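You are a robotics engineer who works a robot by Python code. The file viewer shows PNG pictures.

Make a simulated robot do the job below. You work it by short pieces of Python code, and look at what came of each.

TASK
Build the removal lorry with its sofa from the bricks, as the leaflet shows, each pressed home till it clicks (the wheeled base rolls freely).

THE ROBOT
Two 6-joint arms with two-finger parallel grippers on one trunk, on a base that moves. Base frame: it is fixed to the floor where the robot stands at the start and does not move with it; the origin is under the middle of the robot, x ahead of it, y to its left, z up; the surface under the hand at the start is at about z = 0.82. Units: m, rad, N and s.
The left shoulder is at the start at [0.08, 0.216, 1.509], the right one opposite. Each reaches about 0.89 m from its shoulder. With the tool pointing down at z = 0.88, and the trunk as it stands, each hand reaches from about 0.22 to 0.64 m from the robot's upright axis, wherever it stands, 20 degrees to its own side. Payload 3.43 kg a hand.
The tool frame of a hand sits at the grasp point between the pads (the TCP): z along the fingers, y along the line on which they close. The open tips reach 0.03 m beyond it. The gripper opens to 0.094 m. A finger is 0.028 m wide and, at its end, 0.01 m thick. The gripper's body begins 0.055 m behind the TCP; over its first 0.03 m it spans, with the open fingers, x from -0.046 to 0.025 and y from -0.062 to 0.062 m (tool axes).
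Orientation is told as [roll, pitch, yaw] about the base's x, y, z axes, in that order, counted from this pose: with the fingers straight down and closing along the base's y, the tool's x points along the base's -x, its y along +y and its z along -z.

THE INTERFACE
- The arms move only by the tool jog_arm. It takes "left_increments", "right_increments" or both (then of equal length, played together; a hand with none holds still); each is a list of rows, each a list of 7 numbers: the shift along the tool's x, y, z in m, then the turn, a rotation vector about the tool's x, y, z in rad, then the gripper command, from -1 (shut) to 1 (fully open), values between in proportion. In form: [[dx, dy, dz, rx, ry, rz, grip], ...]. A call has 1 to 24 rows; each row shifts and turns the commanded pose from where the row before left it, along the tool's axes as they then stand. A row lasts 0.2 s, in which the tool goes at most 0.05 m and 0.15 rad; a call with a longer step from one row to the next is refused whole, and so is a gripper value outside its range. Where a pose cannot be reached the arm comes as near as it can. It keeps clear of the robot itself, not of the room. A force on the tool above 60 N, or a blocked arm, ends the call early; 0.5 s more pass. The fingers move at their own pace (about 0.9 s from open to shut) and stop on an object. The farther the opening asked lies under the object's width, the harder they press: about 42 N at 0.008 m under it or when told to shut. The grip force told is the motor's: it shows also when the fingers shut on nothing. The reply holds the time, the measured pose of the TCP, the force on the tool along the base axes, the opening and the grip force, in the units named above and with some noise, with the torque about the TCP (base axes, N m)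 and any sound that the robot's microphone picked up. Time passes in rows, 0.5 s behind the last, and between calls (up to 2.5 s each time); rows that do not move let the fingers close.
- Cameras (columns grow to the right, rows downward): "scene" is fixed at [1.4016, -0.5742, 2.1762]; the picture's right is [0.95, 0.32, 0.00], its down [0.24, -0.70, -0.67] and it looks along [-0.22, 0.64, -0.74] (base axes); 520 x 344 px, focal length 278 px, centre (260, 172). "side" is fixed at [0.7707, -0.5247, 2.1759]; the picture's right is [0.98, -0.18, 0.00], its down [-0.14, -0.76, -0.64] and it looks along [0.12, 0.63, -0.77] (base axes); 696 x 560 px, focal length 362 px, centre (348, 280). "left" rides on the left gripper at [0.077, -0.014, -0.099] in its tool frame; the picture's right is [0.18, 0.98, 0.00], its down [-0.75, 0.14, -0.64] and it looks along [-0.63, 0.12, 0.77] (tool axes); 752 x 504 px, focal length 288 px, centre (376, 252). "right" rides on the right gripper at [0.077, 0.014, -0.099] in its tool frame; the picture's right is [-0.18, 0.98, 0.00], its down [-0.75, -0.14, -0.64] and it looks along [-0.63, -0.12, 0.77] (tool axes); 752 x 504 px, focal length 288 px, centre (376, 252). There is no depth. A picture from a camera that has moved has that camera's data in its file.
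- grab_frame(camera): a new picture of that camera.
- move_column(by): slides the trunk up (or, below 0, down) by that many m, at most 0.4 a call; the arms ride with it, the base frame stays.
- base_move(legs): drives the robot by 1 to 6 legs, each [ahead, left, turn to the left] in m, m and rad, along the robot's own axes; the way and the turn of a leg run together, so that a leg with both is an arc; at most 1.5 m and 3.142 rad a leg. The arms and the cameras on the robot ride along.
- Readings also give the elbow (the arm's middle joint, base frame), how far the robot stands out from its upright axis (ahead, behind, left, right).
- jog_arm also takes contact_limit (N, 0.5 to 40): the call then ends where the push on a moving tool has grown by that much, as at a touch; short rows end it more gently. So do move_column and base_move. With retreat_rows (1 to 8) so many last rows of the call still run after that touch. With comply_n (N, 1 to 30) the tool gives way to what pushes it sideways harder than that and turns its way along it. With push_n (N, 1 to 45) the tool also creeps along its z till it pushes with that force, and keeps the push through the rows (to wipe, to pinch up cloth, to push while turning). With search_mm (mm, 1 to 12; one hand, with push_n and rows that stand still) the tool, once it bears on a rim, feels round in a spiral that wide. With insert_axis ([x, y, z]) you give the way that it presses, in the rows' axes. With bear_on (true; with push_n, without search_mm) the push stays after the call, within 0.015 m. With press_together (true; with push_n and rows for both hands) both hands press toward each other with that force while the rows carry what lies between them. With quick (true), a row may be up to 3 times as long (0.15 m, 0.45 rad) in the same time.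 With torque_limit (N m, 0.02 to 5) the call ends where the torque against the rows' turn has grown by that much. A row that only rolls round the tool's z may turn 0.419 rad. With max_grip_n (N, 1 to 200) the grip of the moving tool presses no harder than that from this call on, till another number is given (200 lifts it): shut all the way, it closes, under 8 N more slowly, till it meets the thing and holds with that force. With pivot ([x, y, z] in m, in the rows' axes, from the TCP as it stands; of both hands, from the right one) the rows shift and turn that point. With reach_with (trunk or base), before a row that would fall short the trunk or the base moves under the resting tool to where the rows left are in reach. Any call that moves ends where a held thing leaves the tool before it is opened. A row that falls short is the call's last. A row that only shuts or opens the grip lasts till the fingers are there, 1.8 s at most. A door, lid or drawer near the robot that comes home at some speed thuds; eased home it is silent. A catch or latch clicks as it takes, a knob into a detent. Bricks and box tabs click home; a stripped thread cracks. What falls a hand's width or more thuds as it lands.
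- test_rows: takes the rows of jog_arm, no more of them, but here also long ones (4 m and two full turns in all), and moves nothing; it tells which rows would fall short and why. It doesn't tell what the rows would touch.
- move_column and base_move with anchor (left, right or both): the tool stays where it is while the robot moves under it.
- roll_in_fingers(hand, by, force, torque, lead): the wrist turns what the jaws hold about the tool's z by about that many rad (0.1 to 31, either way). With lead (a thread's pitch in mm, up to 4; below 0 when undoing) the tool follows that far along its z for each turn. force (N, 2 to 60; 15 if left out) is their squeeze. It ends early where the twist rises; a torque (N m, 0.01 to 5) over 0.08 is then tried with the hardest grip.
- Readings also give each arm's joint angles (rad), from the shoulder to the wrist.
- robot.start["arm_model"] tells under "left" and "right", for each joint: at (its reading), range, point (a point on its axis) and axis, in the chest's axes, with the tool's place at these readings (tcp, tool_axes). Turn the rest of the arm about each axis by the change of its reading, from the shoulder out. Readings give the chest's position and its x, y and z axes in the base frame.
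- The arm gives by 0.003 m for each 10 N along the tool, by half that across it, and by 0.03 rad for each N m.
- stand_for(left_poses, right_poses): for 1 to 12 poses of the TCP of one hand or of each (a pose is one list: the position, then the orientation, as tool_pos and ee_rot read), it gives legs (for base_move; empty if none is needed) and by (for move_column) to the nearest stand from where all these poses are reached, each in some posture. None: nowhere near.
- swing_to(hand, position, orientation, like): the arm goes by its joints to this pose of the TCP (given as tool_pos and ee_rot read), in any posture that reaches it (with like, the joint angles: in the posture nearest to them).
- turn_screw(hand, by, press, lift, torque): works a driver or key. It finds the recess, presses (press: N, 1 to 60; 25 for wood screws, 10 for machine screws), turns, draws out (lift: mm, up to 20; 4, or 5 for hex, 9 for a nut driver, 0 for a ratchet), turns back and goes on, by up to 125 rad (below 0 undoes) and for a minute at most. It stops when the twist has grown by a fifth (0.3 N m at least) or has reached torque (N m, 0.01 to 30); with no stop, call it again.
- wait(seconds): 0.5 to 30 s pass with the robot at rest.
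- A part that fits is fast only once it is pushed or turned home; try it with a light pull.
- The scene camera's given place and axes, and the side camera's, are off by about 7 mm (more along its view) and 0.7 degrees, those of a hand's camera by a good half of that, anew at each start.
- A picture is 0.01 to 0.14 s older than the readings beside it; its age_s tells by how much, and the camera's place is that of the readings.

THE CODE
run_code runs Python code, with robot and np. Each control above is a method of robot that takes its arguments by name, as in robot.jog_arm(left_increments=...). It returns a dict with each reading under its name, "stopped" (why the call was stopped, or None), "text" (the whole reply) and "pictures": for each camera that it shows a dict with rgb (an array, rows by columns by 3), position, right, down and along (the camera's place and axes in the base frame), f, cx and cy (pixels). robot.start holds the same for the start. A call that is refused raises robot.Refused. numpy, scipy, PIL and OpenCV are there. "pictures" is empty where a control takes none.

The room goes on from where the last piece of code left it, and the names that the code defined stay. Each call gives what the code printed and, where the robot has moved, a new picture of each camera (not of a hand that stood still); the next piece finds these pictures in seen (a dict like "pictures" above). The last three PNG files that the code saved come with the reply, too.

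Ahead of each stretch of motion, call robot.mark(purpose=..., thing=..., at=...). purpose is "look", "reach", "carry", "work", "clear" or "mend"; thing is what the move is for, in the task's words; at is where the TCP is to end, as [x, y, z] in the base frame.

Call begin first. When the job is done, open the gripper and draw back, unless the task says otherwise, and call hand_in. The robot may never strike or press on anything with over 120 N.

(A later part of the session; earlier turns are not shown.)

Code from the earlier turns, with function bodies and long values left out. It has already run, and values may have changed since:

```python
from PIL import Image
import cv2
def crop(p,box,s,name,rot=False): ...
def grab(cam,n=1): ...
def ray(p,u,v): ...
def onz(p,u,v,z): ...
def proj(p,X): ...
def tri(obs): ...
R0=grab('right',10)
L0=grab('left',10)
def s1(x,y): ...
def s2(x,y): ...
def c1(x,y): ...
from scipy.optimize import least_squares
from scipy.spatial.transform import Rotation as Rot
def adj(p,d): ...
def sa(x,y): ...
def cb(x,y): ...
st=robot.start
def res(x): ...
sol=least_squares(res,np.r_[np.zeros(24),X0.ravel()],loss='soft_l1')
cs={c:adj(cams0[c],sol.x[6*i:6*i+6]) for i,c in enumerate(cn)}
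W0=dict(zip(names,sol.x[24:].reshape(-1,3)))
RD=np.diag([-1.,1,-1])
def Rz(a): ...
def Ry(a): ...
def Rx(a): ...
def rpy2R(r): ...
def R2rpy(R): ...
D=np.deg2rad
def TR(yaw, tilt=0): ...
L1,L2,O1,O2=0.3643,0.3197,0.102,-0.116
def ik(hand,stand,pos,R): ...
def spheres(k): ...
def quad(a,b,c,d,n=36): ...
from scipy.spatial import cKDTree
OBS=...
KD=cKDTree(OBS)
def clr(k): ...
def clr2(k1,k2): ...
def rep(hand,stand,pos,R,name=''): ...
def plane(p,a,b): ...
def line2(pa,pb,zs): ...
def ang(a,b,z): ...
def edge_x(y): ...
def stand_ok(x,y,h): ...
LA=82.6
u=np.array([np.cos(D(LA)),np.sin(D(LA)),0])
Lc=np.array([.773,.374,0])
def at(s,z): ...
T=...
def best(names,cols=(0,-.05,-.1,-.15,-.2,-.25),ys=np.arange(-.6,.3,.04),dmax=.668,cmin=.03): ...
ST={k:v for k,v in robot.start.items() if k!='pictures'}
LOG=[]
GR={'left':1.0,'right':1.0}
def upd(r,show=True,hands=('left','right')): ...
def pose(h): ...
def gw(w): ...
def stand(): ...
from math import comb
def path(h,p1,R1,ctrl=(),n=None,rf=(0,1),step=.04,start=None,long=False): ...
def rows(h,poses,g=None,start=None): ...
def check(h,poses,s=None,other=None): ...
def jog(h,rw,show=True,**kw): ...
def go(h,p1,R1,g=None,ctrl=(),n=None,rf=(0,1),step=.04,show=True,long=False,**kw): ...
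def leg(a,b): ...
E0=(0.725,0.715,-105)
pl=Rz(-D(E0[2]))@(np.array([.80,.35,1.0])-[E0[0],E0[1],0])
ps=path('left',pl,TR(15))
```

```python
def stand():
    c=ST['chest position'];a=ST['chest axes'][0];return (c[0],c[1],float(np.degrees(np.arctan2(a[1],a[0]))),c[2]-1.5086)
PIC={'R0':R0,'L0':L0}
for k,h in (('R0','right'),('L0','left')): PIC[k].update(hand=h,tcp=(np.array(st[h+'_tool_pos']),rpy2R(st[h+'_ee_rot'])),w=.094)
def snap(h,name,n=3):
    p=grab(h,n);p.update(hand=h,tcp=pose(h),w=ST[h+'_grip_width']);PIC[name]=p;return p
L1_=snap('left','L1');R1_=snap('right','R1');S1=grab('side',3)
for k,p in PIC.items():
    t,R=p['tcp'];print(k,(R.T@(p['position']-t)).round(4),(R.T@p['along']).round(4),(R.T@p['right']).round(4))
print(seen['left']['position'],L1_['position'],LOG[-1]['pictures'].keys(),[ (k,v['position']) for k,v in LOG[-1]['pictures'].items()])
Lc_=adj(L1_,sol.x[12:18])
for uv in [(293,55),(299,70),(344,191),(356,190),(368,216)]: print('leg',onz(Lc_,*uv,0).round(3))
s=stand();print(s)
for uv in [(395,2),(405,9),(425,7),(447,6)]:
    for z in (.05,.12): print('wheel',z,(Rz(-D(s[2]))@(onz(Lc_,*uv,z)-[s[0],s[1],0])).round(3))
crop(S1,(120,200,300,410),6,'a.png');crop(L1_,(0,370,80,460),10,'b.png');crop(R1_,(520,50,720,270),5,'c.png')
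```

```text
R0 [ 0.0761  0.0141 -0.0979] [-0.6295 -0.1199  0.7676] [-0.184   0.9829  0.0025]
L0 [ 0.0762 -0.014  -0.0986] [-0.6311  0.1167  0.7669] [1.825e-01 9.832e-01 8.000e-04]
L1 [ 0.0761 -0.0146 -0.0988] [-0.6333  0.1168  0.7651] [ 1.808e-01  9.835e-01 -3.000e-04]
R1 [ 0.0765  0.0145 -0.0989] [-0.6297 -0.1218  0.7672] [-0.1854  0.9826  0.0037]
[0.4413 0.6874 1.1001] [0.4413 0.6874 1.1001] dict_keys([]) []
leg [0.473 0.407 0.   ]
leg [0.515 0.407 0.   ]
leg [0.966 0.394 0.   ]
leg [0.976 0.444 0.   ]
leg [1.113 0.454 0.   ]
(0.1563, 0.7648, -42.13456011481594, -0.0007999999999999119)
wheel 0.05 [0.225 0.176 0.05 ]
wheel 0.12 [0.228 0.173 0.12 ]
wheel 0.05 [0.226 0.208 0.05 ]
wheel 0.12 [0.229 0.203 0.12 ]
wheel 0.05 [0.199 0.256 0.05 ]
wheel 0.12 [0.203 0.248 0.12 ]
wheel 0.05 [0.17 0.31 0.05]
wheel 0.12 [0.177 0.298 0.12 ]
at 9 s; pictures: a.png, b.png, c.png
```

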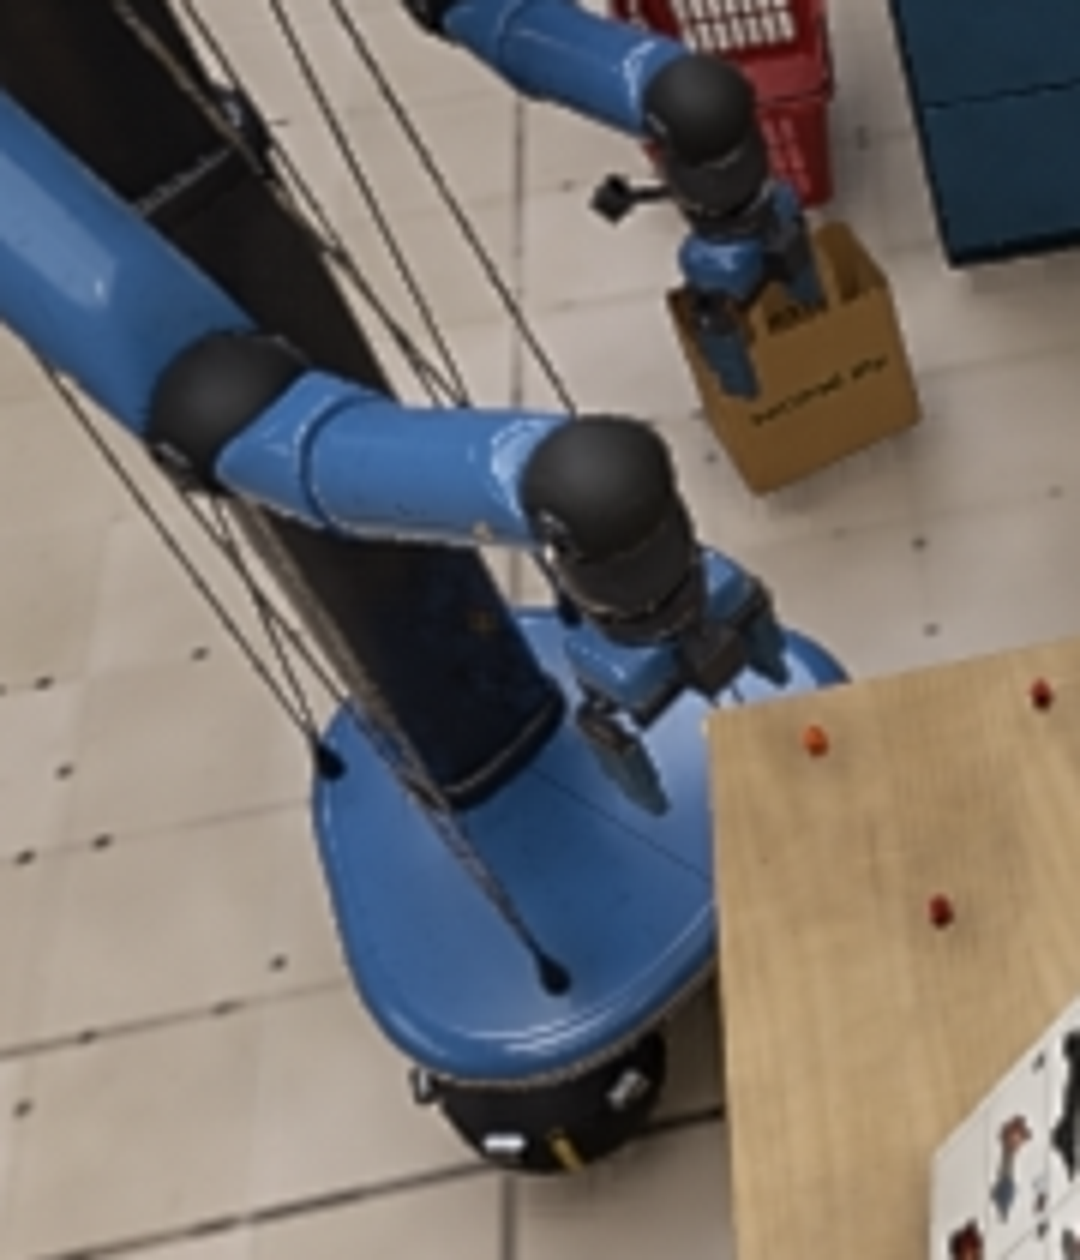

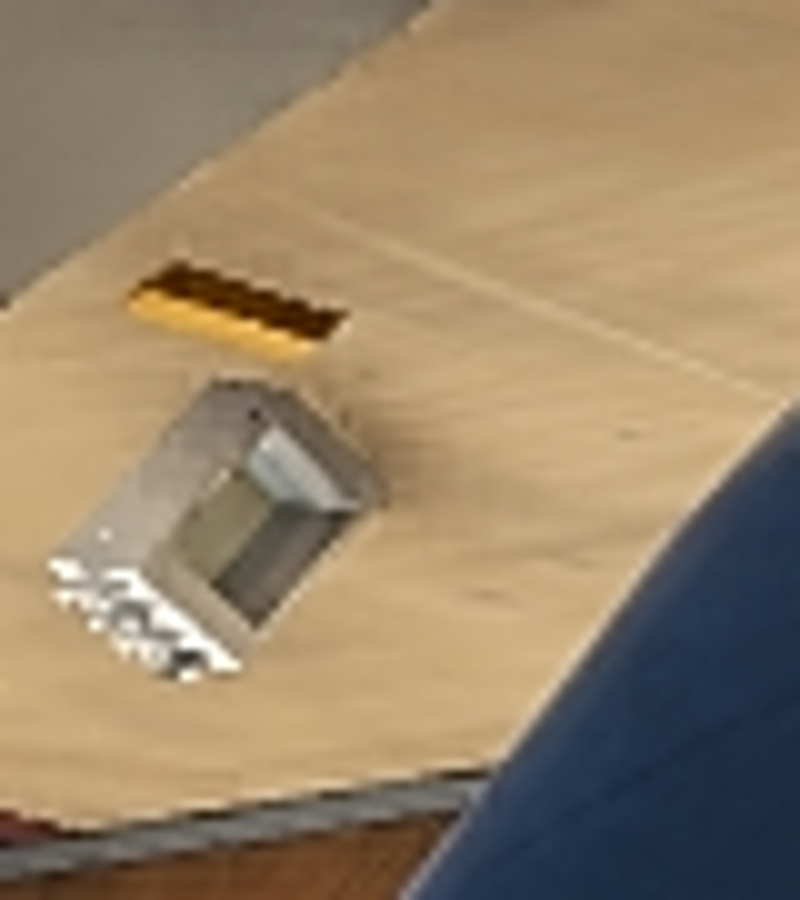

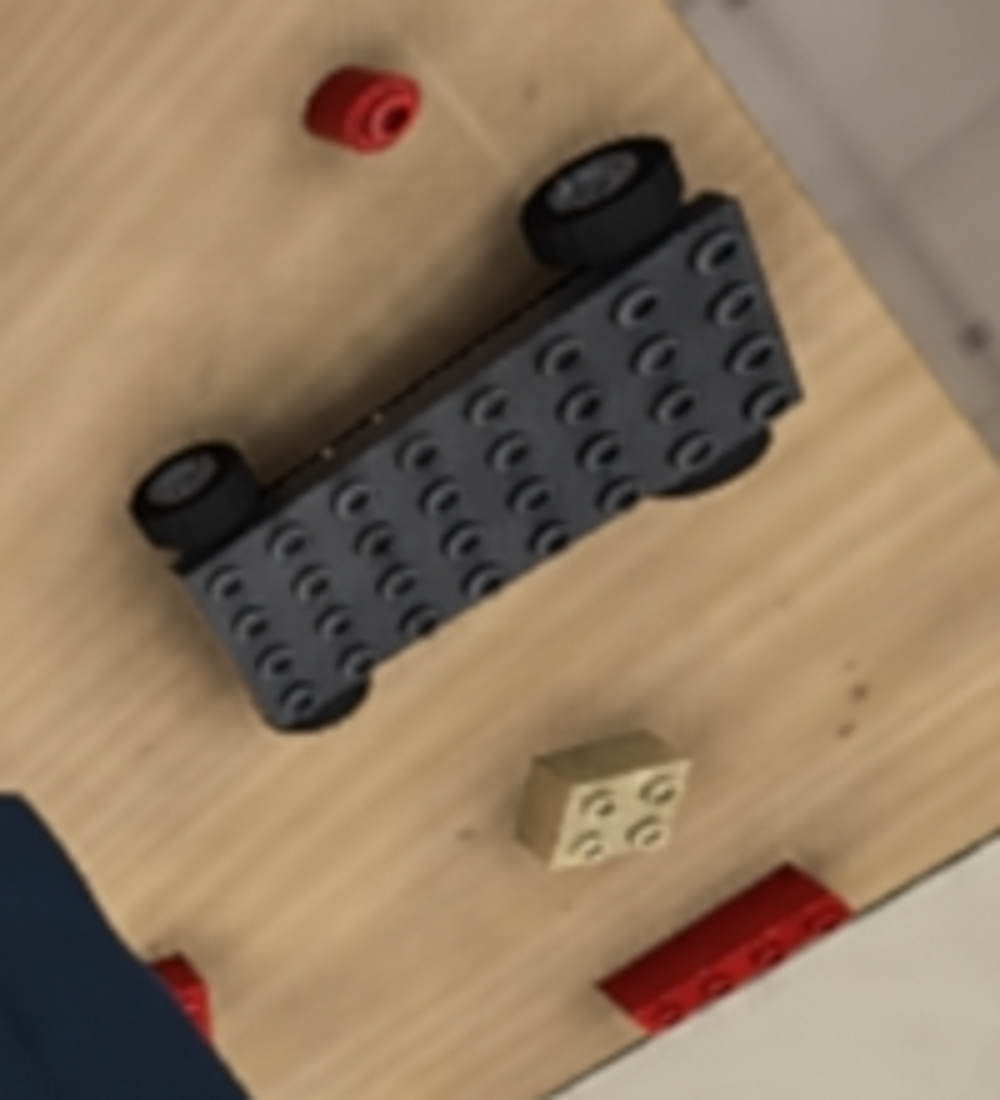

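```python
LEGS=np.array([[.472,.407],[.514,.408],[.473,.364],[.515,.366],[.966,.394],[.966,.440],[1.008,.443],[1.097,.45],[1.14,.453]])
def base_clear(s):
    q=(Rz(-D(s[2]))[:2,:2]@(LEGS-s[:2]).T).T
    V=np.array([[.115,.195],[.115,-.195],[-.225,0]]);m=9
    for i in range(3):
        a,b=V[i],V[(i+1)%3];t=np.clip((q-a)@(b-a)/((b-a)@(b-a)),0,1)
        m=min(m,(np.linalg.norm(q-a-t[:,None]*(b-a),axis=1)-.12-.08*t*(1-t)).min())
    return m
def along_leg(a,l,n=20):
    out=[]
    for t in np.linspace(0,1,n+1):
        th=l[2]*t;c=Rz(D(a[2])+th/2)@[l[0]*t,l[1]*t,0]*np.sinc(th/2/np.pi)
        out.append(np.array([a[0]+c[0],a[1]+c[1],a[2]+np.degrees(th),a[3] if len(a)>3 else 0]))
    return out
def ride(a,b,P):
    R=Rz(D(b[2]-a[2]));return R@(P[0]-[a[0],a[1],a[3]])+[b[0],b[1],b[3]],R@P[1]
def check_drive(b,a=None,PP=None):
    a=a or stand();ss=along_leg(a,leg(a,b));PP=PP or {h:pose(h) for h in('left','right')}
    print('base',np.round([base_clear(s) for s in ss[::2]],3))
    for h in PP: print(h,'leaflets %.3f'%min(clr(ik(h,s,*ride(a,s,PP[h]))) for s in ss),'end',ride(a,ss[-1],PP[h])[0].round(3))
    return min(base_clear(s) for s in ss)
E0=(0.725,0.72,-105)
if check_drive(E0)>0.035:
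    r=upd(robot.base_move(legs=[leg(stand(),E0)]))
```

```text
base [0.221 0.206 0.191 0.178 0.166 0.155 0.146 0.136 0.125 0.085 0.024]
left leaflets 0.257 end [0.801 0.355 1.001]
right leaflets 0.238 end [0.405 0.168 1.123]
at 9 s; pictures: none, as the robot has not moved
```

```python
for h in (-87,-95,-100,-105,-110,-115,-120,-130,-140,-150,-160):
    bb=None
    for x in np.arange(.66,.84,.005):
        for y in np.arange(.62,.80,.005):
            if base_clear(np.array([x,y,h]))>=.036:
                sh=np.array([x,y])+(Rz(D(h))@[.08,.2157,0])[:2];sr=np.array([x,y])+(Rz(D(h))@[.08,-.2157,0])[:2]
                c=np.linalg.norm(sh-[.931,.024])
                if bb is None or c<bb[0]: bb=(c,x,y,sh,sr)
                break
    print(h,np.round(bb[:3],3),bb[3].round(3),bb[4].round(3),{n:round(float(np.linalg.norm(bb[3]-W0[n][:2])),3) for n in('blue14','blue24','tile','win','tan','base')},'R red14 %.3f'%np.linalg.norm(bb[4]-W0['red14'][:2]))
```

```text
-87 [0.597 0.705 0.69 ] [0.925 0.621] [0.494 0.599] {'blue14': 0.649, 'blue24': 0.778, 'tile': 0.861, 'win': 0.922, 'tan': 0.265, 'base': 0.29} R red14 0.578
-95 [0.561 0.665 0.68 ] [0.873 0.582] [0.443 0.619] {'blue14': 0.619, 'blue24': 0.744, 'tile': 0.819, 'win': 0.883, 'tan': 0.23, 'base': 0.231} R red14 0.633
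-100 [0.539 0.665 0.675] [0.864 0.559] [0.439 0.634] {'blue14': 0.599, 'blue24': 0.722, 'tile': 0.796, 'win': 0.861, 'tan': 0.21, 'base': 0.206} R red14 0.643
-105 [0.519 0.665 0.67 ] [0.853 0.537] [0.436 0.649] {'blue14': 0.581, 'blue24': 0.703, 'tile': 0.774, 'win': 0.84, 'tan': 0.193, 'base': 0.182} R red14 0.652
-110 [0.495 0.67  0.66 ] [0.845 0.511] [0.44  0.659] {'blue14': 0.558, 'blue24': 0.678, 'tile': 0.748, 'win': 0.814, 'tan': 0.172, 'base': 0.155} R red14 0.653
-115 [0.476 0.68  0.655] [0.842 0.491] [0.451 0.674] {'blue14': 0.54, 'blue24': 0.66, 'tile': 0.729, 'win': 0.795, 'tan': 0.156, 'base': 0.136} R red14 0.651
-120 [0.448 0.695 0.64 ] [0.842 0.463] [0.468 0.679] {'blue14': 0.514, 'blue24': 0.632, 'tile': 0.7, 'win': 0.767, 'tan': 0.133, 'base': 0.113} R red14 0.638
-130 [0.414 0.715 0.625] [0.829 0.425] [0.498 0.702] {'blue14': 0.483, 'blue24': 0.598, 'tile': 0.663, 'win': 0.731, 'tan': 0.115, 'base': 0.076} R red14 0.625
-140 [0.401 0.725 0.62 ] [0.802 0.403] [0.525 0.734] {'blue14': 0.474, 'blue24': 0.584, 'tile': 0.643, 'win': 0.713, 'tan': 0.128, 'base': 0.042} R red14 0.622
-150 [0.401 0.735 0.62 ] [0.774 0.393] [0.558 0.767] {'blue14': 0.479, 'blue24': 0.583, 'tile': 0.636, 'win': 0.708, 'tan': 0.152, 'base': 0.019} R red14 0.618
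-160 [0.413 0.74  0.62 ] [0.739 0.39 ] [0.591 0.795] {'blue14': 0.494, 'blue24': 0.593, 'tile': 0.638, 'win': 0.712, 'tan': 0.186, 'base': 0.038} R red14 0.614
at 9 s; pictures: none, as the robot has not moved
```

```python
E0=(0.675,0.692,-100)
if check_drive(E0)>0.035:
    r=upd(robot.base_move(legs=[leg(stand(),E0)]))
    print(stand())
```

```text
base [0.221 0.201 0.183 0.165 0.147 0.131 0.116 0.103 0.087 0.072 0.039]
left leaflets 0.232 end [0.782 0.335 1.001]
right leaflets 0.221 end [0.404 0.114 1.123]
clock: 12.2
left_tool_pos: [0.7854, 0.3354, 1.0012]
left_ee_rot: [0.0, 0.002, -1.479]
left_force: [-0.8, 0.3, -0.5]
left_torque: [0.0, -0.01, 0.01]
left_grip_width: 0.0944
left_gripper_force: 0.0
left_joint angles: [-0.185, -0.258, 0.0, 2.124, 0.002, -1.866, 0.449]
left_elbow: [0.8977, 0.6291, 1.1507]
right_tool_pos: [0.4086, 0.1128, 1.1219]
right_ee_rot: [0.004, -0.001, -1.741]
right_force: [0.5, 0.2, -0.7]
right_torque: [0.0, 0.04, -0.04]
right_grip_width: 0.0938
right_gripper_force: 0.1
right_joint angles: [-0.091, 0.595, 0.0, 1.403, 0.0, -2.0, 0.091]
right_elbow: [0.4339, 0.415, 1.227]
trunk travel left (down, up): [-0.84, 0.0]
robot x, y, heading: [0.6793, 0.6905, -1.741]
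stands out: [0.661, 0.388, 0.358, 0.382]
chest position: [0.6767, 0.6927, 1.5076]
chest axes: [[-0.1696, -0.9855, 0.0008], [0.9855, -0.1696, 0.0015], [-0.0013, 0.001, 1.0]]
cut short: leg 1
(0.6767, 0.6927, -99.7646891972325, -0.0009999999999998899)
at 12 s; pictures: scene, right, left, side
```

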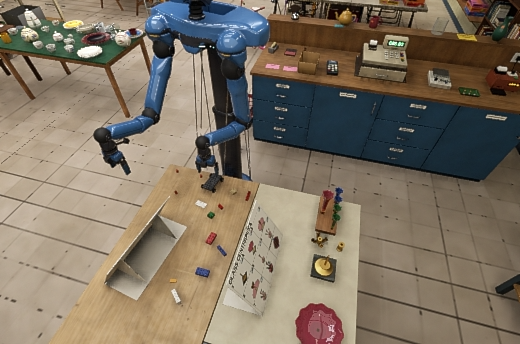

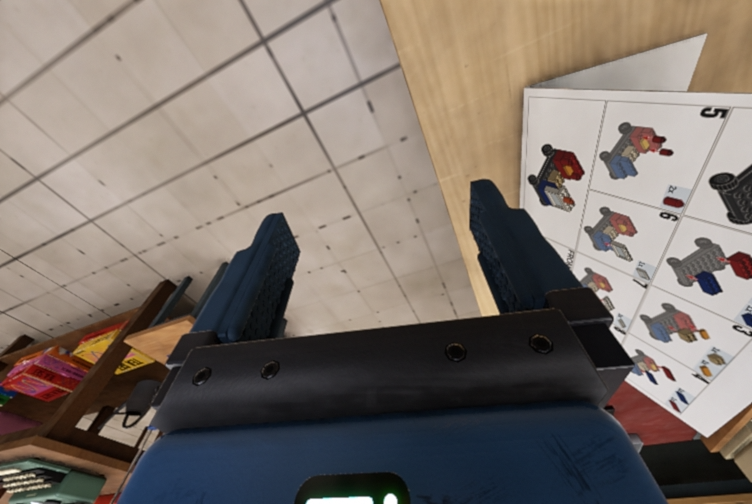

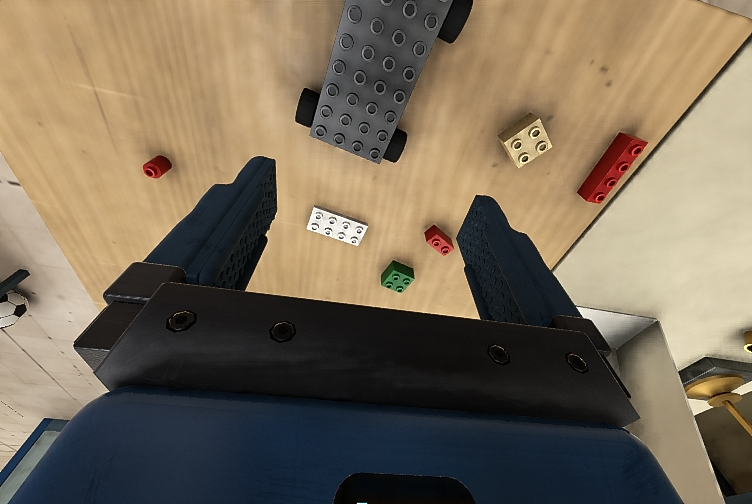

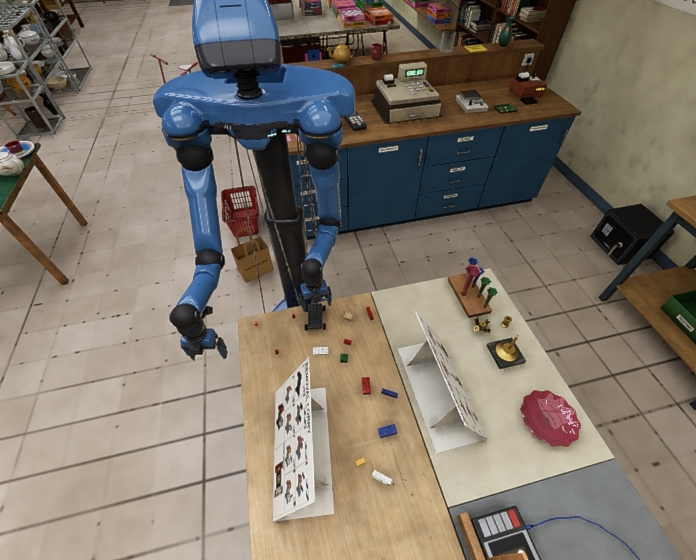

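```python
print({k:v for k,v in LOG[-1].items() if k not in('text','pictures')})
L2_=snap('left','L2');R2_=snap('right','R2')
crop(L2_,(280,0,490,180),6,'a.png');crop(L2_,(480,100,660,220),7,'b.png')
im=Image.fromarray(R2_['rgb']).crop((515,80,752,440)).resize((237*4,360*4),Image.BICUBIC).rotate(90,expand=True);im.save('c.png')
```

```text
{'stopped': None, 'clock': 12.2, 'left_tool_pos': [0.7854, 0.3354, 1.0012], 'left_ee_rot': [0.0, 0.002, -1.479], 'left_force': [-0.8, 0.3, -0.5], 'left_torque': [0.0, -0.01, 0.01], 'left_grip_width': 0.0944, 'left_gripper_force': 0.0, 'left_joint angles': [-0.185, -0.258, 0.0, 2.124, 0.002, -1.866, 0.449], 'left_elbow': [0.8977, 0.6291, 1.1507], 'right_tool_pos': [0.4086, 0.1128, 1.1219], 'right_ee_rot': [0.004, -0.001, -1.741], 'right_force': [0.5, 0.2, -0.7], 'right_torque': [0.0, 0.04, -0.04], 'right_grip_width': 0.0938, 'right_gripper_force': 0.1, 'right_joint angles': [-0.091, 0.595, 0.0, 1.403, 0.0, -2.0, 0.091], 'right_elbow': [0.4339, 0.415, 1.227], 'trunk travel left (down, up)': [-0.84, 0.0], 'robot x, y, heading': [0.6793, 0.6905, -1.741], 'stands out': [0.661, 0.388, 0.358, 0.382], 'chest position': [0.6767, 0.6927, 1.5076], 'chest axes': [[-0.1696, -0.9855, 0.0008], [0.9855, -0.1696, 0.0015], [-0.0013, 0.001, 1.0]], 'cut short': 'leg 1'}
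at 12 s; pictures: a.png, b.png, c.png
```

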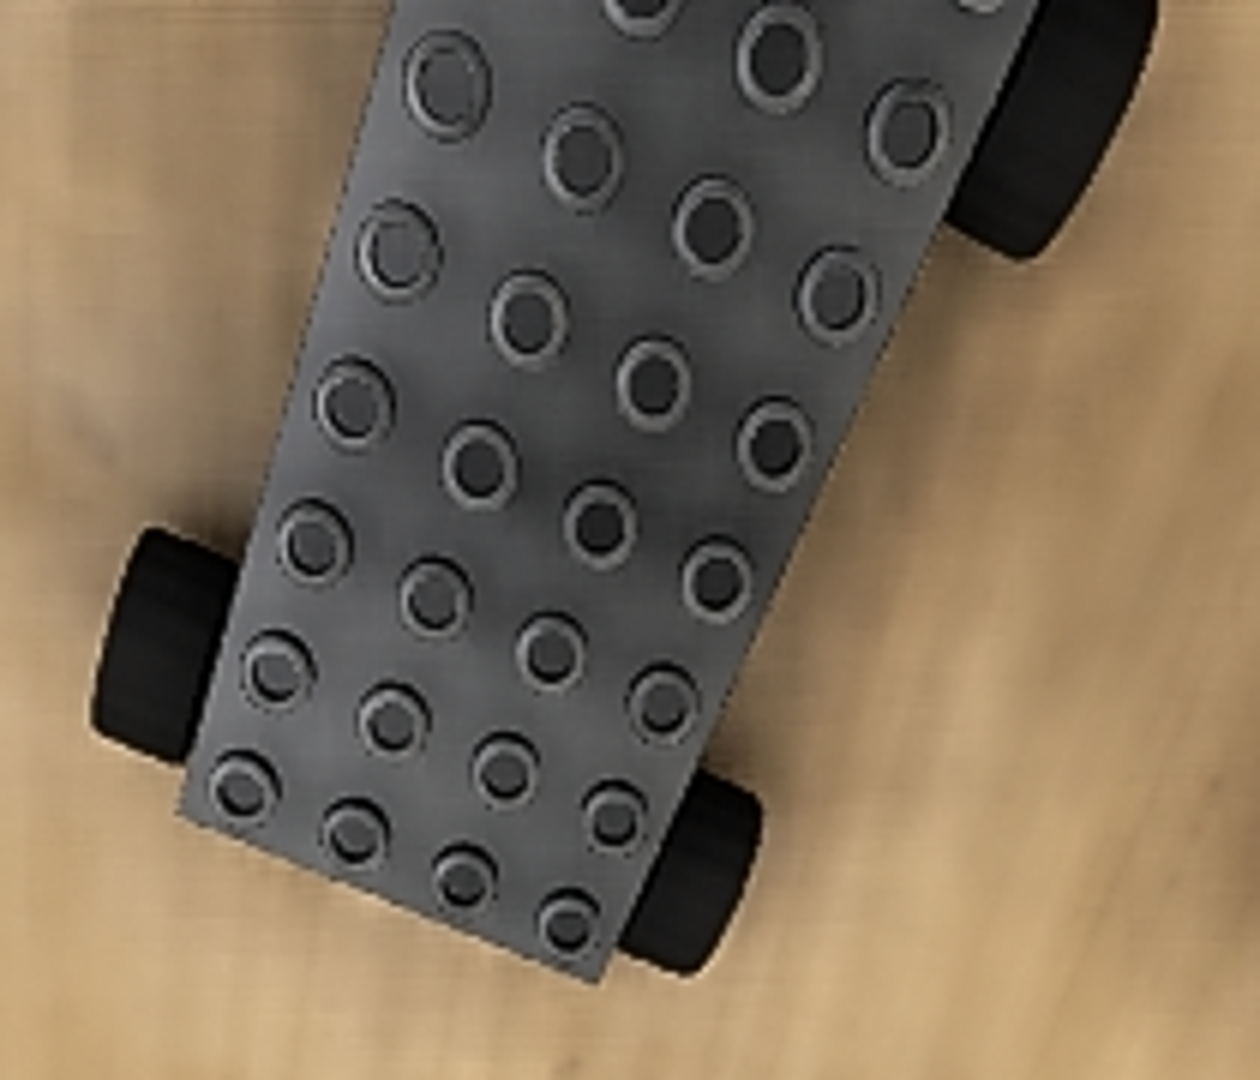

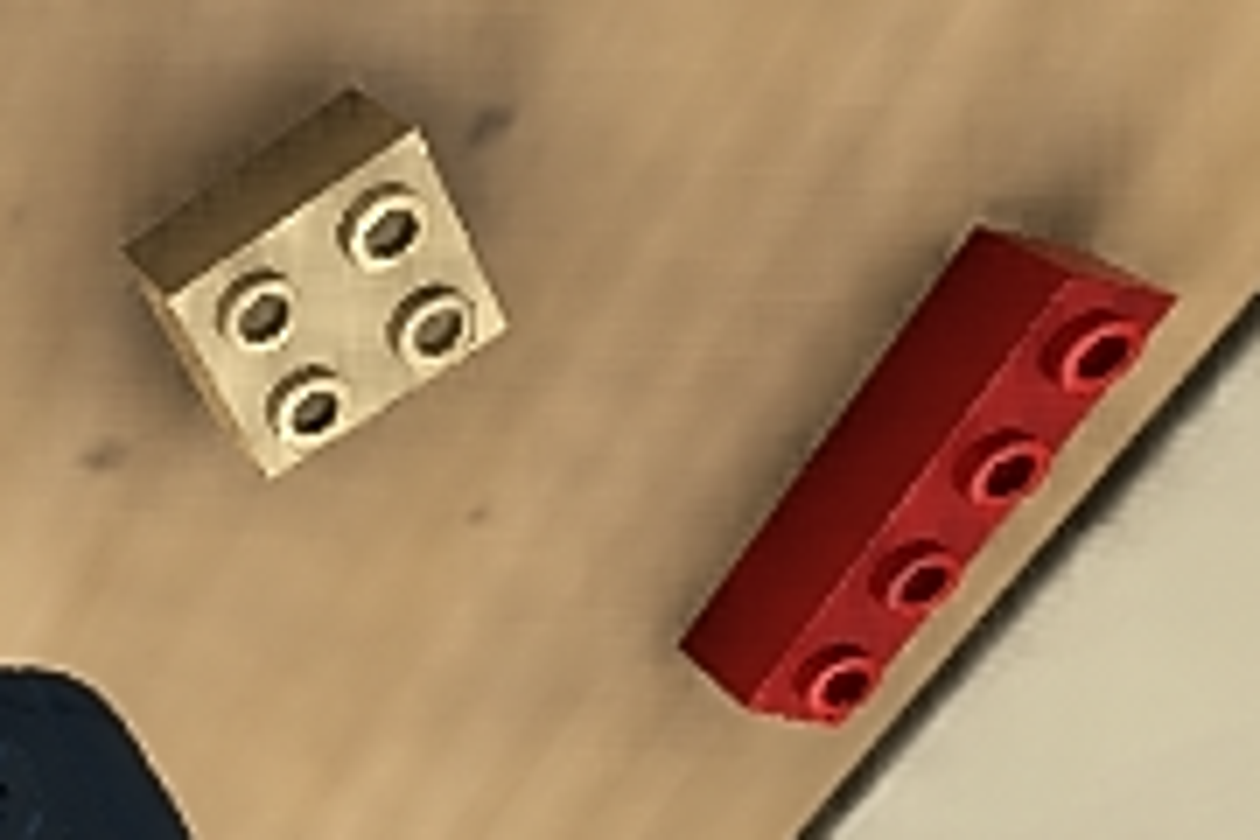

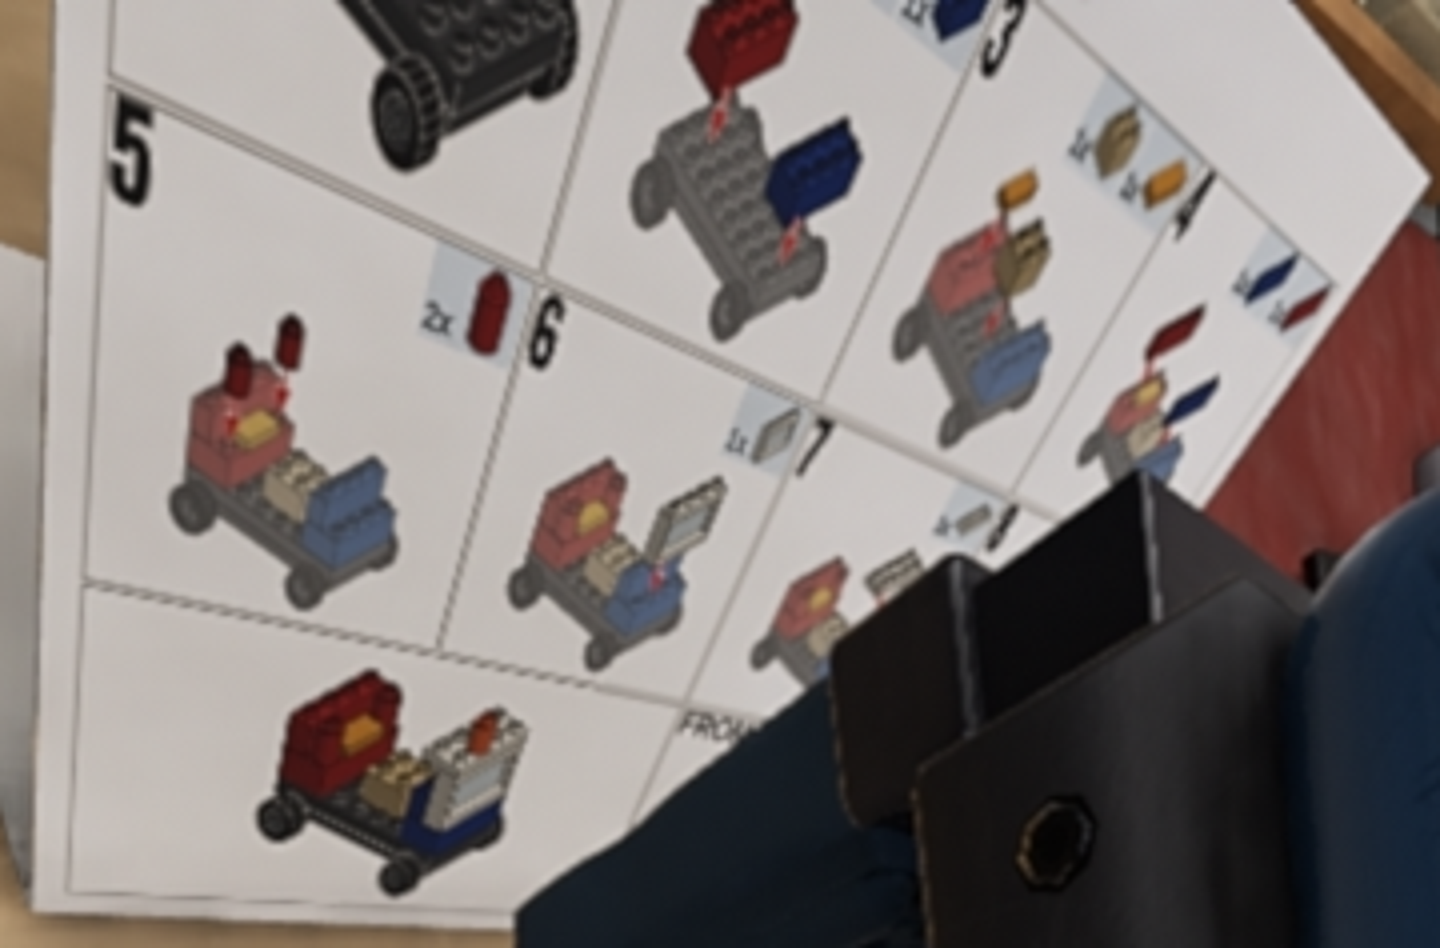

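```python
from scipy.ndimage import map_coordinates,gaussian_filter
DIM=dict(p=.016,c=.0003,h=.0192,hs=.0034,ri=.003,ro=.0048)
MOUNT={'left':np.zeros(6),'right':np.zeros(6)}
for h_,k_ in (('left',12),('right',18)): MOUNT[h_]=np.r_[RD@sol.x[k_:k_+3],RD@sol.x[k_+3:k_+6]]
def nomcam(h):
    s=-1 if h=='left' else 1
    a=np.array([-.631,-s*.1188,.7667]);a/=np.linalg.norm(a);r=np.array([-s*.185,.983,0]);r-=a*(r@a);r/=np.linalg.norm(r)
    return np.array([.0765,s*.0143,-.0987]),np.stack([r,np.cross(a,r),a],1)
def toolpose(p):
    c,M=nomcam(p['hand']);A=np.stack([p['right'],p['down'],p['along']],1);U,_,V=np.linalg.svd(A);R=U@V@M.T
    return p['position']-R@c,R
def cam(p,m=None,e=None):
    m=MOUNT[p['hand']] if m is None else m
    if 'tp' not in p: p['tp']=toolpose(p)
    t,R=p['tp'];c,M=nomcam(p['hand'])
    if e is not None: t=t+e[:3];R=Rot.from_rotvec(e[3:]).as_matrix()@R
    A=R@Rot.from_rotvec(m[3:]).as_matrix()@M
    q=dict(p);q.update(position=t+R@(c+m[:3]),right=A[:,0],down=A[:,1],along=A[:,2],T=(t,R));return q
# shape: nx, ny, height in bricks, studs, round ; the object's origin is the middle of its TOP face
SH={'base':(8,4,1/3,1,0),'red24':(2,4,1,1,0),'blue24':(2,4,1,1,0),'tan':(2,2,1,1,0),'green':(2,2,1,1,0),'red12':(1,2,1,1,0),'tile':(1,2,1/3,0,0),'red14':(1,4,1,1,0),'blue14':(1,4,1,1,0),
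'win':(1,4,2,1,0),'plate':(2,4,1/3,1,0),'rr1':(1,1,1,1,1),'rr2':(1,1,1,1,1),'orange':(1,1,1,1,1)}
_mc={}
def model(n,dim=None):
    d=dim or DIM;key=(SH[n],tuple(d.values()))
    if key in _mc: return _mc[key]
    nx,ny,hb,stud,rnd=SH[n];a,b,h=(nx*d['p']-d['c'])/2,(ny*d['p']-d['c'])/2,hb*d['h'];P=[];Tn=[];K=[]
    def line(A,B,m,k):
        A,B=np.array(A,float),np.array(B,float)
        for t in (np.arange(m)+1)/(m+1): P.append(A+(B-A)*t);Tn.append((B-A)/np.linalg.norm(B-A));K.append(k)
    def circ(c,r,m,k):
        for t in np.arange(m)*2*np.pi/m: P.append(np.array(c)+[r*np.cos(t),r*np.sin(t),0]);Tn.append([-np.sin(t),np.cos(t),0]);K.append(k)
    if rnd: circ([0,0,0],a,32,0);circ([0,0,-h],a,32,1)
    else:
        cs_=[(a,b),(-a,b),(-a,-b),(a,-b)]
        for i in range(4):
            m=6*(nx if i%2==0 else ny)
            line([*cs_[i],0],[*cs_[(i+1)%4],0],m,0);line([*cs_[i],-h],[*cs_[(i+1)%4],-h],m,1);line([*cs_[i],0],[*cs_[i],-h],max(1,int(6*hb)),2)
    if stud:
        for i in range(nx):
            for j in range(ny): circ([(i-(nx-1)/2)*d['p'],(j-(ny-1)/2)*d['p'],d['hs']],d['ri'],12,3)
    if len(_mc)>300: _mc.clear()
    _mc[key]=(np.array(P),np.array(Tn),np.array(K),np.array([a,b,h]));return _mc[key]
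def oR(o): return Rz(o[3])@(Rot.from_rotvec([o[4],o[5],0]).as_matrix() if len(o)>4 else np.eye(3))
def hitbox(P,C,lo,hi):
    d=C-P;d=np.where(abs(d)<1e-12,1e-12,d);t1=(np.array(lo)-P)/d;t2=(np.array(hi)-P)/d
    tn=np.minimum(t1,t2).max(1);tf=np.maximum(t1,t2).min(1);return (tf>np.maximum(tn,0))&(tn<1)
def hitcyl(P,C,c,r,z0,z1):
    d=C-P;q=P[:,:2]-c;A=(d[:,:2]**2).sum(1);B=(q*d[:,:2]).sum(1);disc=B*B-A*((q*q).sum(1)-r*r);s=np.sqrt(np.maximum(disc,0))
    ta,tb=(z0-P[:,2])/d[:,2],(z1-P[:,2])/d[:,2]
    return (disc>0)&(np.minimum((-B+s)/A,np.maximum(ta,tb))>np.maximum(np.maximum((-B-s)/A,np.minimum(ta,tb)),0))
def hidden(Pw,c,n,o,m):
    R=oR(o);P=(Pw-o[:3])@R;C=(c['position']-o[:3])@R;a,b,h=model(n)[3];nx,ny,hb,stud,rnd=SH[n]
    H=hitcyl(P,C,[0,0],a+m,-h-m,m) if rnd else hitbox(P,C,[-a-m,-b-m,-h-m],[a+m,b+m,m])
    if stud:
        for i in range(nx):
            for j in range(ny): H|=hitcyl(P,C,np.array([i-(nx-1)/2,j-(ny-1)/2])*DIM['p'],DIM['ro']+.0006,0,DIM['hs']-1e-4)
    return H
def visible(c,n,o,others={}):
    P,Tn,K,_=model(n);R=oR(o);Pw=P@R.T+o[:3];V=~hidden(Pw,c,n,o,-2e-5)
    for k,v in others.items():
        if k!=n and np.linalg.norm(np.array(v[:3])-o[:3])<.15: V&=~hidden(Pw,c,k,np.array(v),.0006)
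    t,Rt=c['T'];Q=(Pw-t)@Rt;C=(c['position']-t)@Rt;w=c['w']/2-.0005
    for lo,hi in [([-.0155,w,-.06],[.0155,w+.013,.031]),([-.0155,w,-.06],[.0165,w+.024,.012]),([-.02,w,-.07],[.021,w+.03,-.043])]:
        V&=~hitbox(Q,C,lo,hi);V&=~hitbox(Q*[1,-1,1],C*[1,-1,1],lo,hi)
    V&=~hitbox(Q,C,[-.05,-.07,-.2],[.025,.07,-.053])
    uv=proj(c,Pw);V&=((Pw-c['position'])@c['along']>.02)&(uv[:,0]>5)&(uv[:,0]<747)&(uv[:,1]>5)&(uv[:,1]<499)
    if n=='base': V&=(K==0)&~((abs(P[:,0])>.032)&(abs(P[:,1])>.0315))|(K==3)
    return V,Pw,Tn@R.T,K,uv
def edges(c,n,o,others={},rng=2.5,thr=5,kinds=(0,1,2,3)):
    V,Pw,Tw,K,uv=visible(c,n,o,others);I=np.where(V&np.isin(K,kinds))[0]
    if len(I)==0: return I,np.zeros((0,2)),np.zeros((0,2))
    t=proj(c,Pw[I]+Tw[I]*1e-4)-uv[I];t/=np.linalg.norm(t,axis=1)[:,None];N=np.stack([-t[:,1],t[:,0]],1)
    out=proj(c,Pw[I]+np.cross(Tw[I],[0,0,1])*1e-4)-uv[I];N*=np.where((N*out).sum(1)<0,-1,1)[:,None]
    s=np.arange(-rng-.5,rng+.51,.125);S=uv[I][:,None]+s[None,:,None]*N[:,None]-.5
    im=c['rgb'].astype(np.float32)
    def samp(S): return cv2.remap(im,S[...,0].astype(np.float32),S[...,1].astype(np.float32),cv2.INTER_CUBIC)
    pr=(samp(S)+samp(S+.7*t[:,None])+samp(S-.7*t[:,None]))/3
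    g=pr[:,8:]-pr[:,:-8];s=s[4:-4];G=np.linalg.norm(g,axis=2)/1.7
    G=np.where((K[I]==3)[:,None]&(g.sum(2)<0),0,G)
    pk=np.zeros_like(G,bool);pk[:,1:-1]=(G[:,1:-1]>=G[:,:-2])&(G[:,1:-1]>G[:,2:])
    sc=G*pk*np.exp(-.5*(s/(rng*.8))**2);j=sc.argmax(1);ok=sc.max(1)>thr
    return I[ok],(uv[I]+s[j][:,None]*N)[ok],N[ok]
def eres(c,n,o,E,dim=None):
    I,q,N=E;return ((proj(c,model(n,dim)[0][I]@oR(o).T+o[:3])-q)*N).sum(1)
def coarse(c,n,o,others={},span=.008,dy=0):
    V,Pw,Tw,K,uv=visible(c,n,o,others);im=cv2.GaussianBlur(c['rgb'].astype(np.float32),(0,0),1.0)
    gx,gy=cv2.Sobel(im,-1,1,0),cv2.Sobel(im,-1,0,1);best=(-1,o)
    if V.sum()<8: return o
    g=np.arange(-span,span+1e-6,.0007);sh=np.array([[a,b,0] for a in g for b in g])
    for da in (np.arange(-dy,dy+.1,2) if dy else [0]):
        R=Rz(D(da));P=(Pw[V]-o[:3])@R.T+o[:3];t=proj(c,P+Tw[V]@R.T*1e-4)-proj(c,P);t/=np.linalg.norm(t,axis=1)[:,None]
        U=(proj(c,P[None]+sh[:,None])-.5).astype(np.float32)
        v=cv2.remap(gx,U[...,0],U[...,1],1)*-t[None,:,1,None]+cv2.remap(gy,U[...,0],U[...,1],1)*t[None,:,0,None]
        s=np.sqrt(np.linalg.norm(v,axis=2)).sum(1);i=s.argmax()
        if s[i]>best[0]: q=np.array(o,float);q[:3]+=sh[i];q[3]+=D(da);best=(s[i],q)
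    return best[1]
def fit(c,n,o,others={},sig=None,rngs=(3,2,1.5,1.5),kinds=(0,1,2,3),say=True):
    o0=np.r_[o,np.zeros(6-len(o))];o=o0.copy();sig=np.array(sig if sig is not None else [.01,.01,1e-6,.2,1e-6,1e-6])
    if SH[n][4]: sig[3]=1e-6
    for rg in rngs:
        E=edges(c,n,o,others,rg,kinds=kinds)
        if len(E[0])<6: print(n,'not seen');return o
        s=least_squares(lambda x:np.r_[eres(c,n,o0+x*sig,E)/.35,x],(o-o0)/sig,loss='cauchy',f_scale=1.5);o=o0+s.x*sig
    r=eres(c,n,o,E)
    if say: print(n,(o[:3]*1e3).round(2),np.degrees(o[3:]).round(2),'n',len(r),'med %.2f'%np.median(abs(r)))
    return o
from PIL import ImageDraw
def overlay(c,objs,name,focus=None,pad=14,size=1200,dots=True):
    U={n:visible(c,n,np.array(o),objs) for n,o in objs.items()}
    A=np.vstack([U[n][4][U[n][0]] for n in (focus or U)]);lo=np.maximum(A.min(0)-pad,0).astype(int);hi=np.minimum(A.max(0)+pad,[752,504]).astype(int)
    s=min(12,size/max(hi-lo));im=Image.fromarray(c['rgb']).crop((*lo,*hi));im=im.resize((round(im.width*s),round(im.height*s)),Image.BICUBIC);d=ImageDraw.Draw(im)
    for i,(n,(V,_,_,K,uv)) in enumerate(U.items()):
        for q in (uv[V]-lo)*s:
            if dots: d.ellipse([q[0]-1.3,q[1]-1.3,q[0]+1.3,q[1]+1.3],fill=['#00ff00','#00ffff','#ff00ff'][i%3])
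    im.save(name)
ZT=.82
YW={'base':82.6,'red24':-7.6,'blue24':-86.4,'tan':-34.3,'green':-10,'red12':62,'tile':-74.7,'red14':4.4,'blue14':-118.5,'win':-127.7,'plate':-98.9,'rr1':0,'rr2':0,'orange':0}
OB={n:np.array([*W0[n][:2],ZT+(.03 if n=='base' else SH[n][2]*DIM['h']),D(YW[n])]) for n in YW}
c=cam(PIC['L2'])
for n in ['base','tan','red14','plate','green','red12','rr2']:
    o=coarse(c,n,OB[n],span=.007,dy=0 if n in('rr2',) else 8);OB[n]=fit(c,n,o,sig=[.01,.01,.005,.2,1e-6,1e-6])[:4]
overlay(c,OB,'a.png',['base']);overlay(c,OB,'b.png',['tan','red14','plate','green'])
```

```text
base [774.52 375.67 854.15] [83.17 -0.   -0.  ] n 379 med 0.13
tan [923.43 357.42 839.81] [-33.55   0.     0.  ] n 136 med 0.13
red14 [1019.68  356.69  840.5 ] [ 5.11  0.   -0.  ] n 145 med 0.24
plate [776.73 212.32 827.9 ] [-97.39  -0.     0.  ] n 207 med 0.13
green [868.13 157.48 839.09] [-13.52   0.    -0.  ] n 135 med 0.13
red12 [896.35 228.31 838.48] [63.59 -0.   -0.  ] n 93 med 0.12
rr2 [592.37 234.63 836.03] [ 0. -0.  0.] n 55 med 0.16
at 12 s; pictures: a.png, b.png
```

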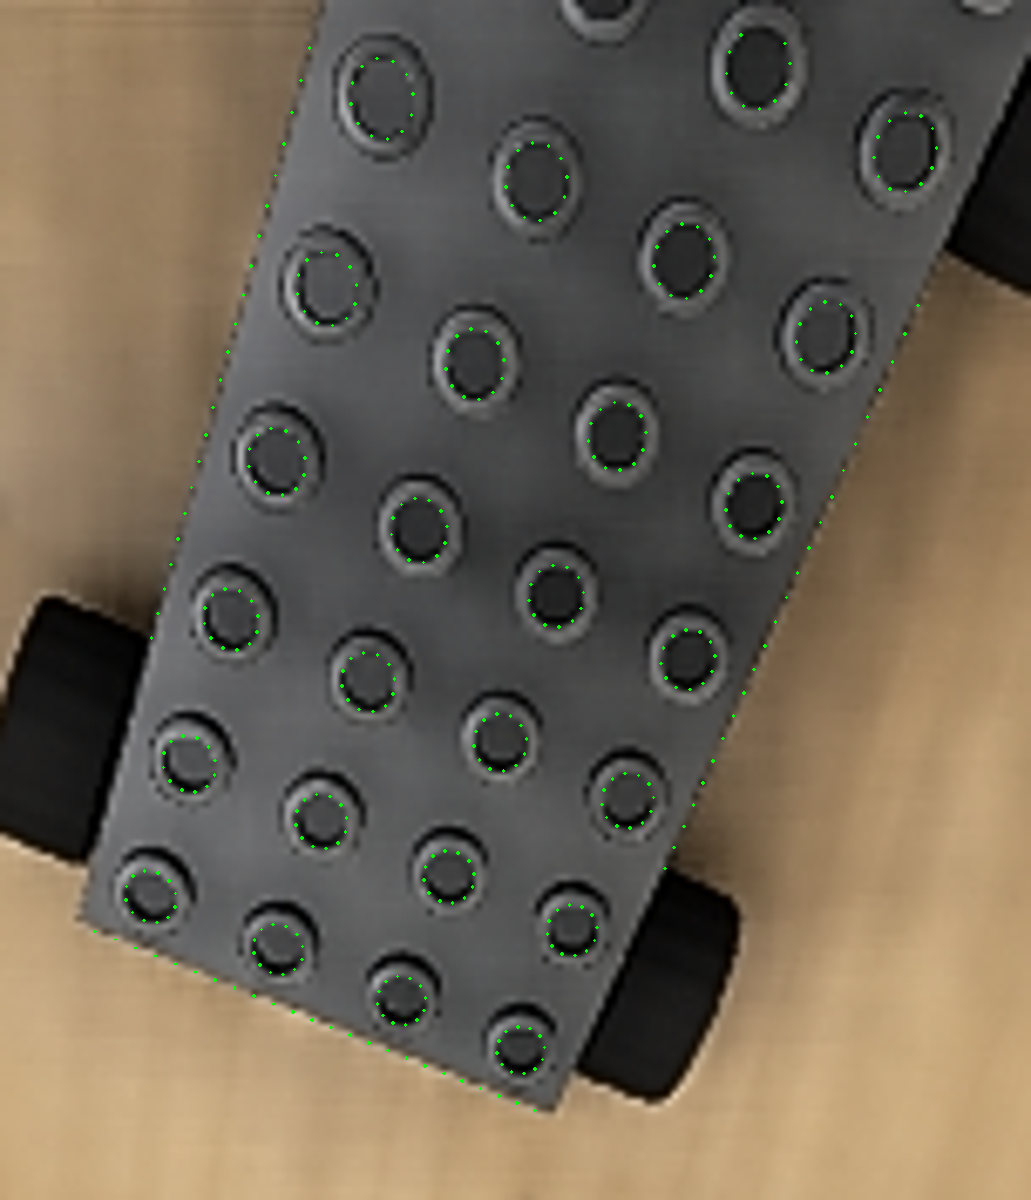

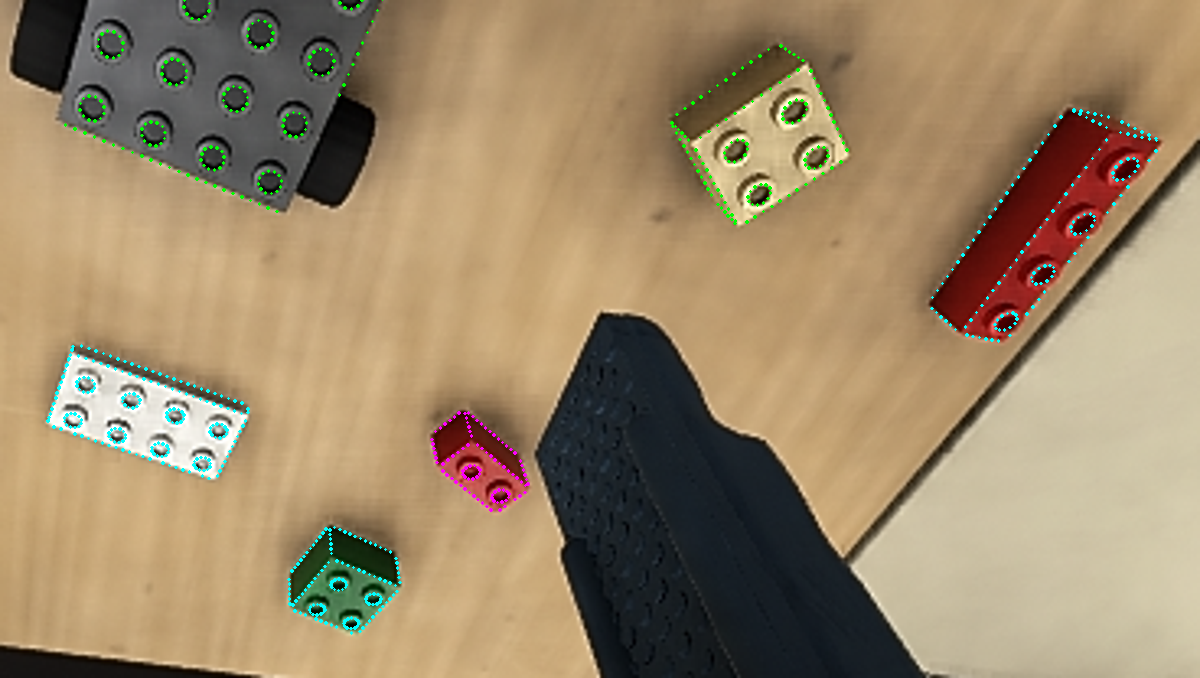

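```python
p1=np.array([.933,.025,1.0])
ps=path('left',p1,TR(-7));check('left',ps)
robot.mark(purpose='reach',thing='red 2x4 brick',at=[.933,.025,.856])
def brief(h):
    print(h,'t',ST['clock'],'pos',ST[h+'_tool_pos'],'rot',ST[h+'_ee_rot'],'F',ST[h+'_force'],'T',ST[h+'_torque'],'w',ST[h+'_grip_width'],ST[h+'_gripper_force'],'chest',ST['chest position'])
    r=LOG[-1];ex={k:v for k,v in r.items() if k not in robot.start and 'joints allow' not in k}
    if r['stopped'] or ex: print('   !!',r['stopped'],ex)
jog('left',rows('left',ps),False);brief('left')
L3_=snap('left','L3')
```

```text
left 11 rows; dmax 0.632 leaflets 0.082 other arm 0.279 jmin [-0.15 -0.23  1.   -1.88  0.47] jmax [ 0.27  0.6   2.1  -1.61  1.35]
left t 15.0 pos [0.9362, 0.0233, 0.999] rot [-0.001, 0.003, -0.12] F [0.0, 0.0, 0.1] T [0.01, -0.01, 0.01] w 0.0944 0.1 chest [0.6792, 0.6891, 1.5082]
at 15 s; pictures: scene, left, side
```

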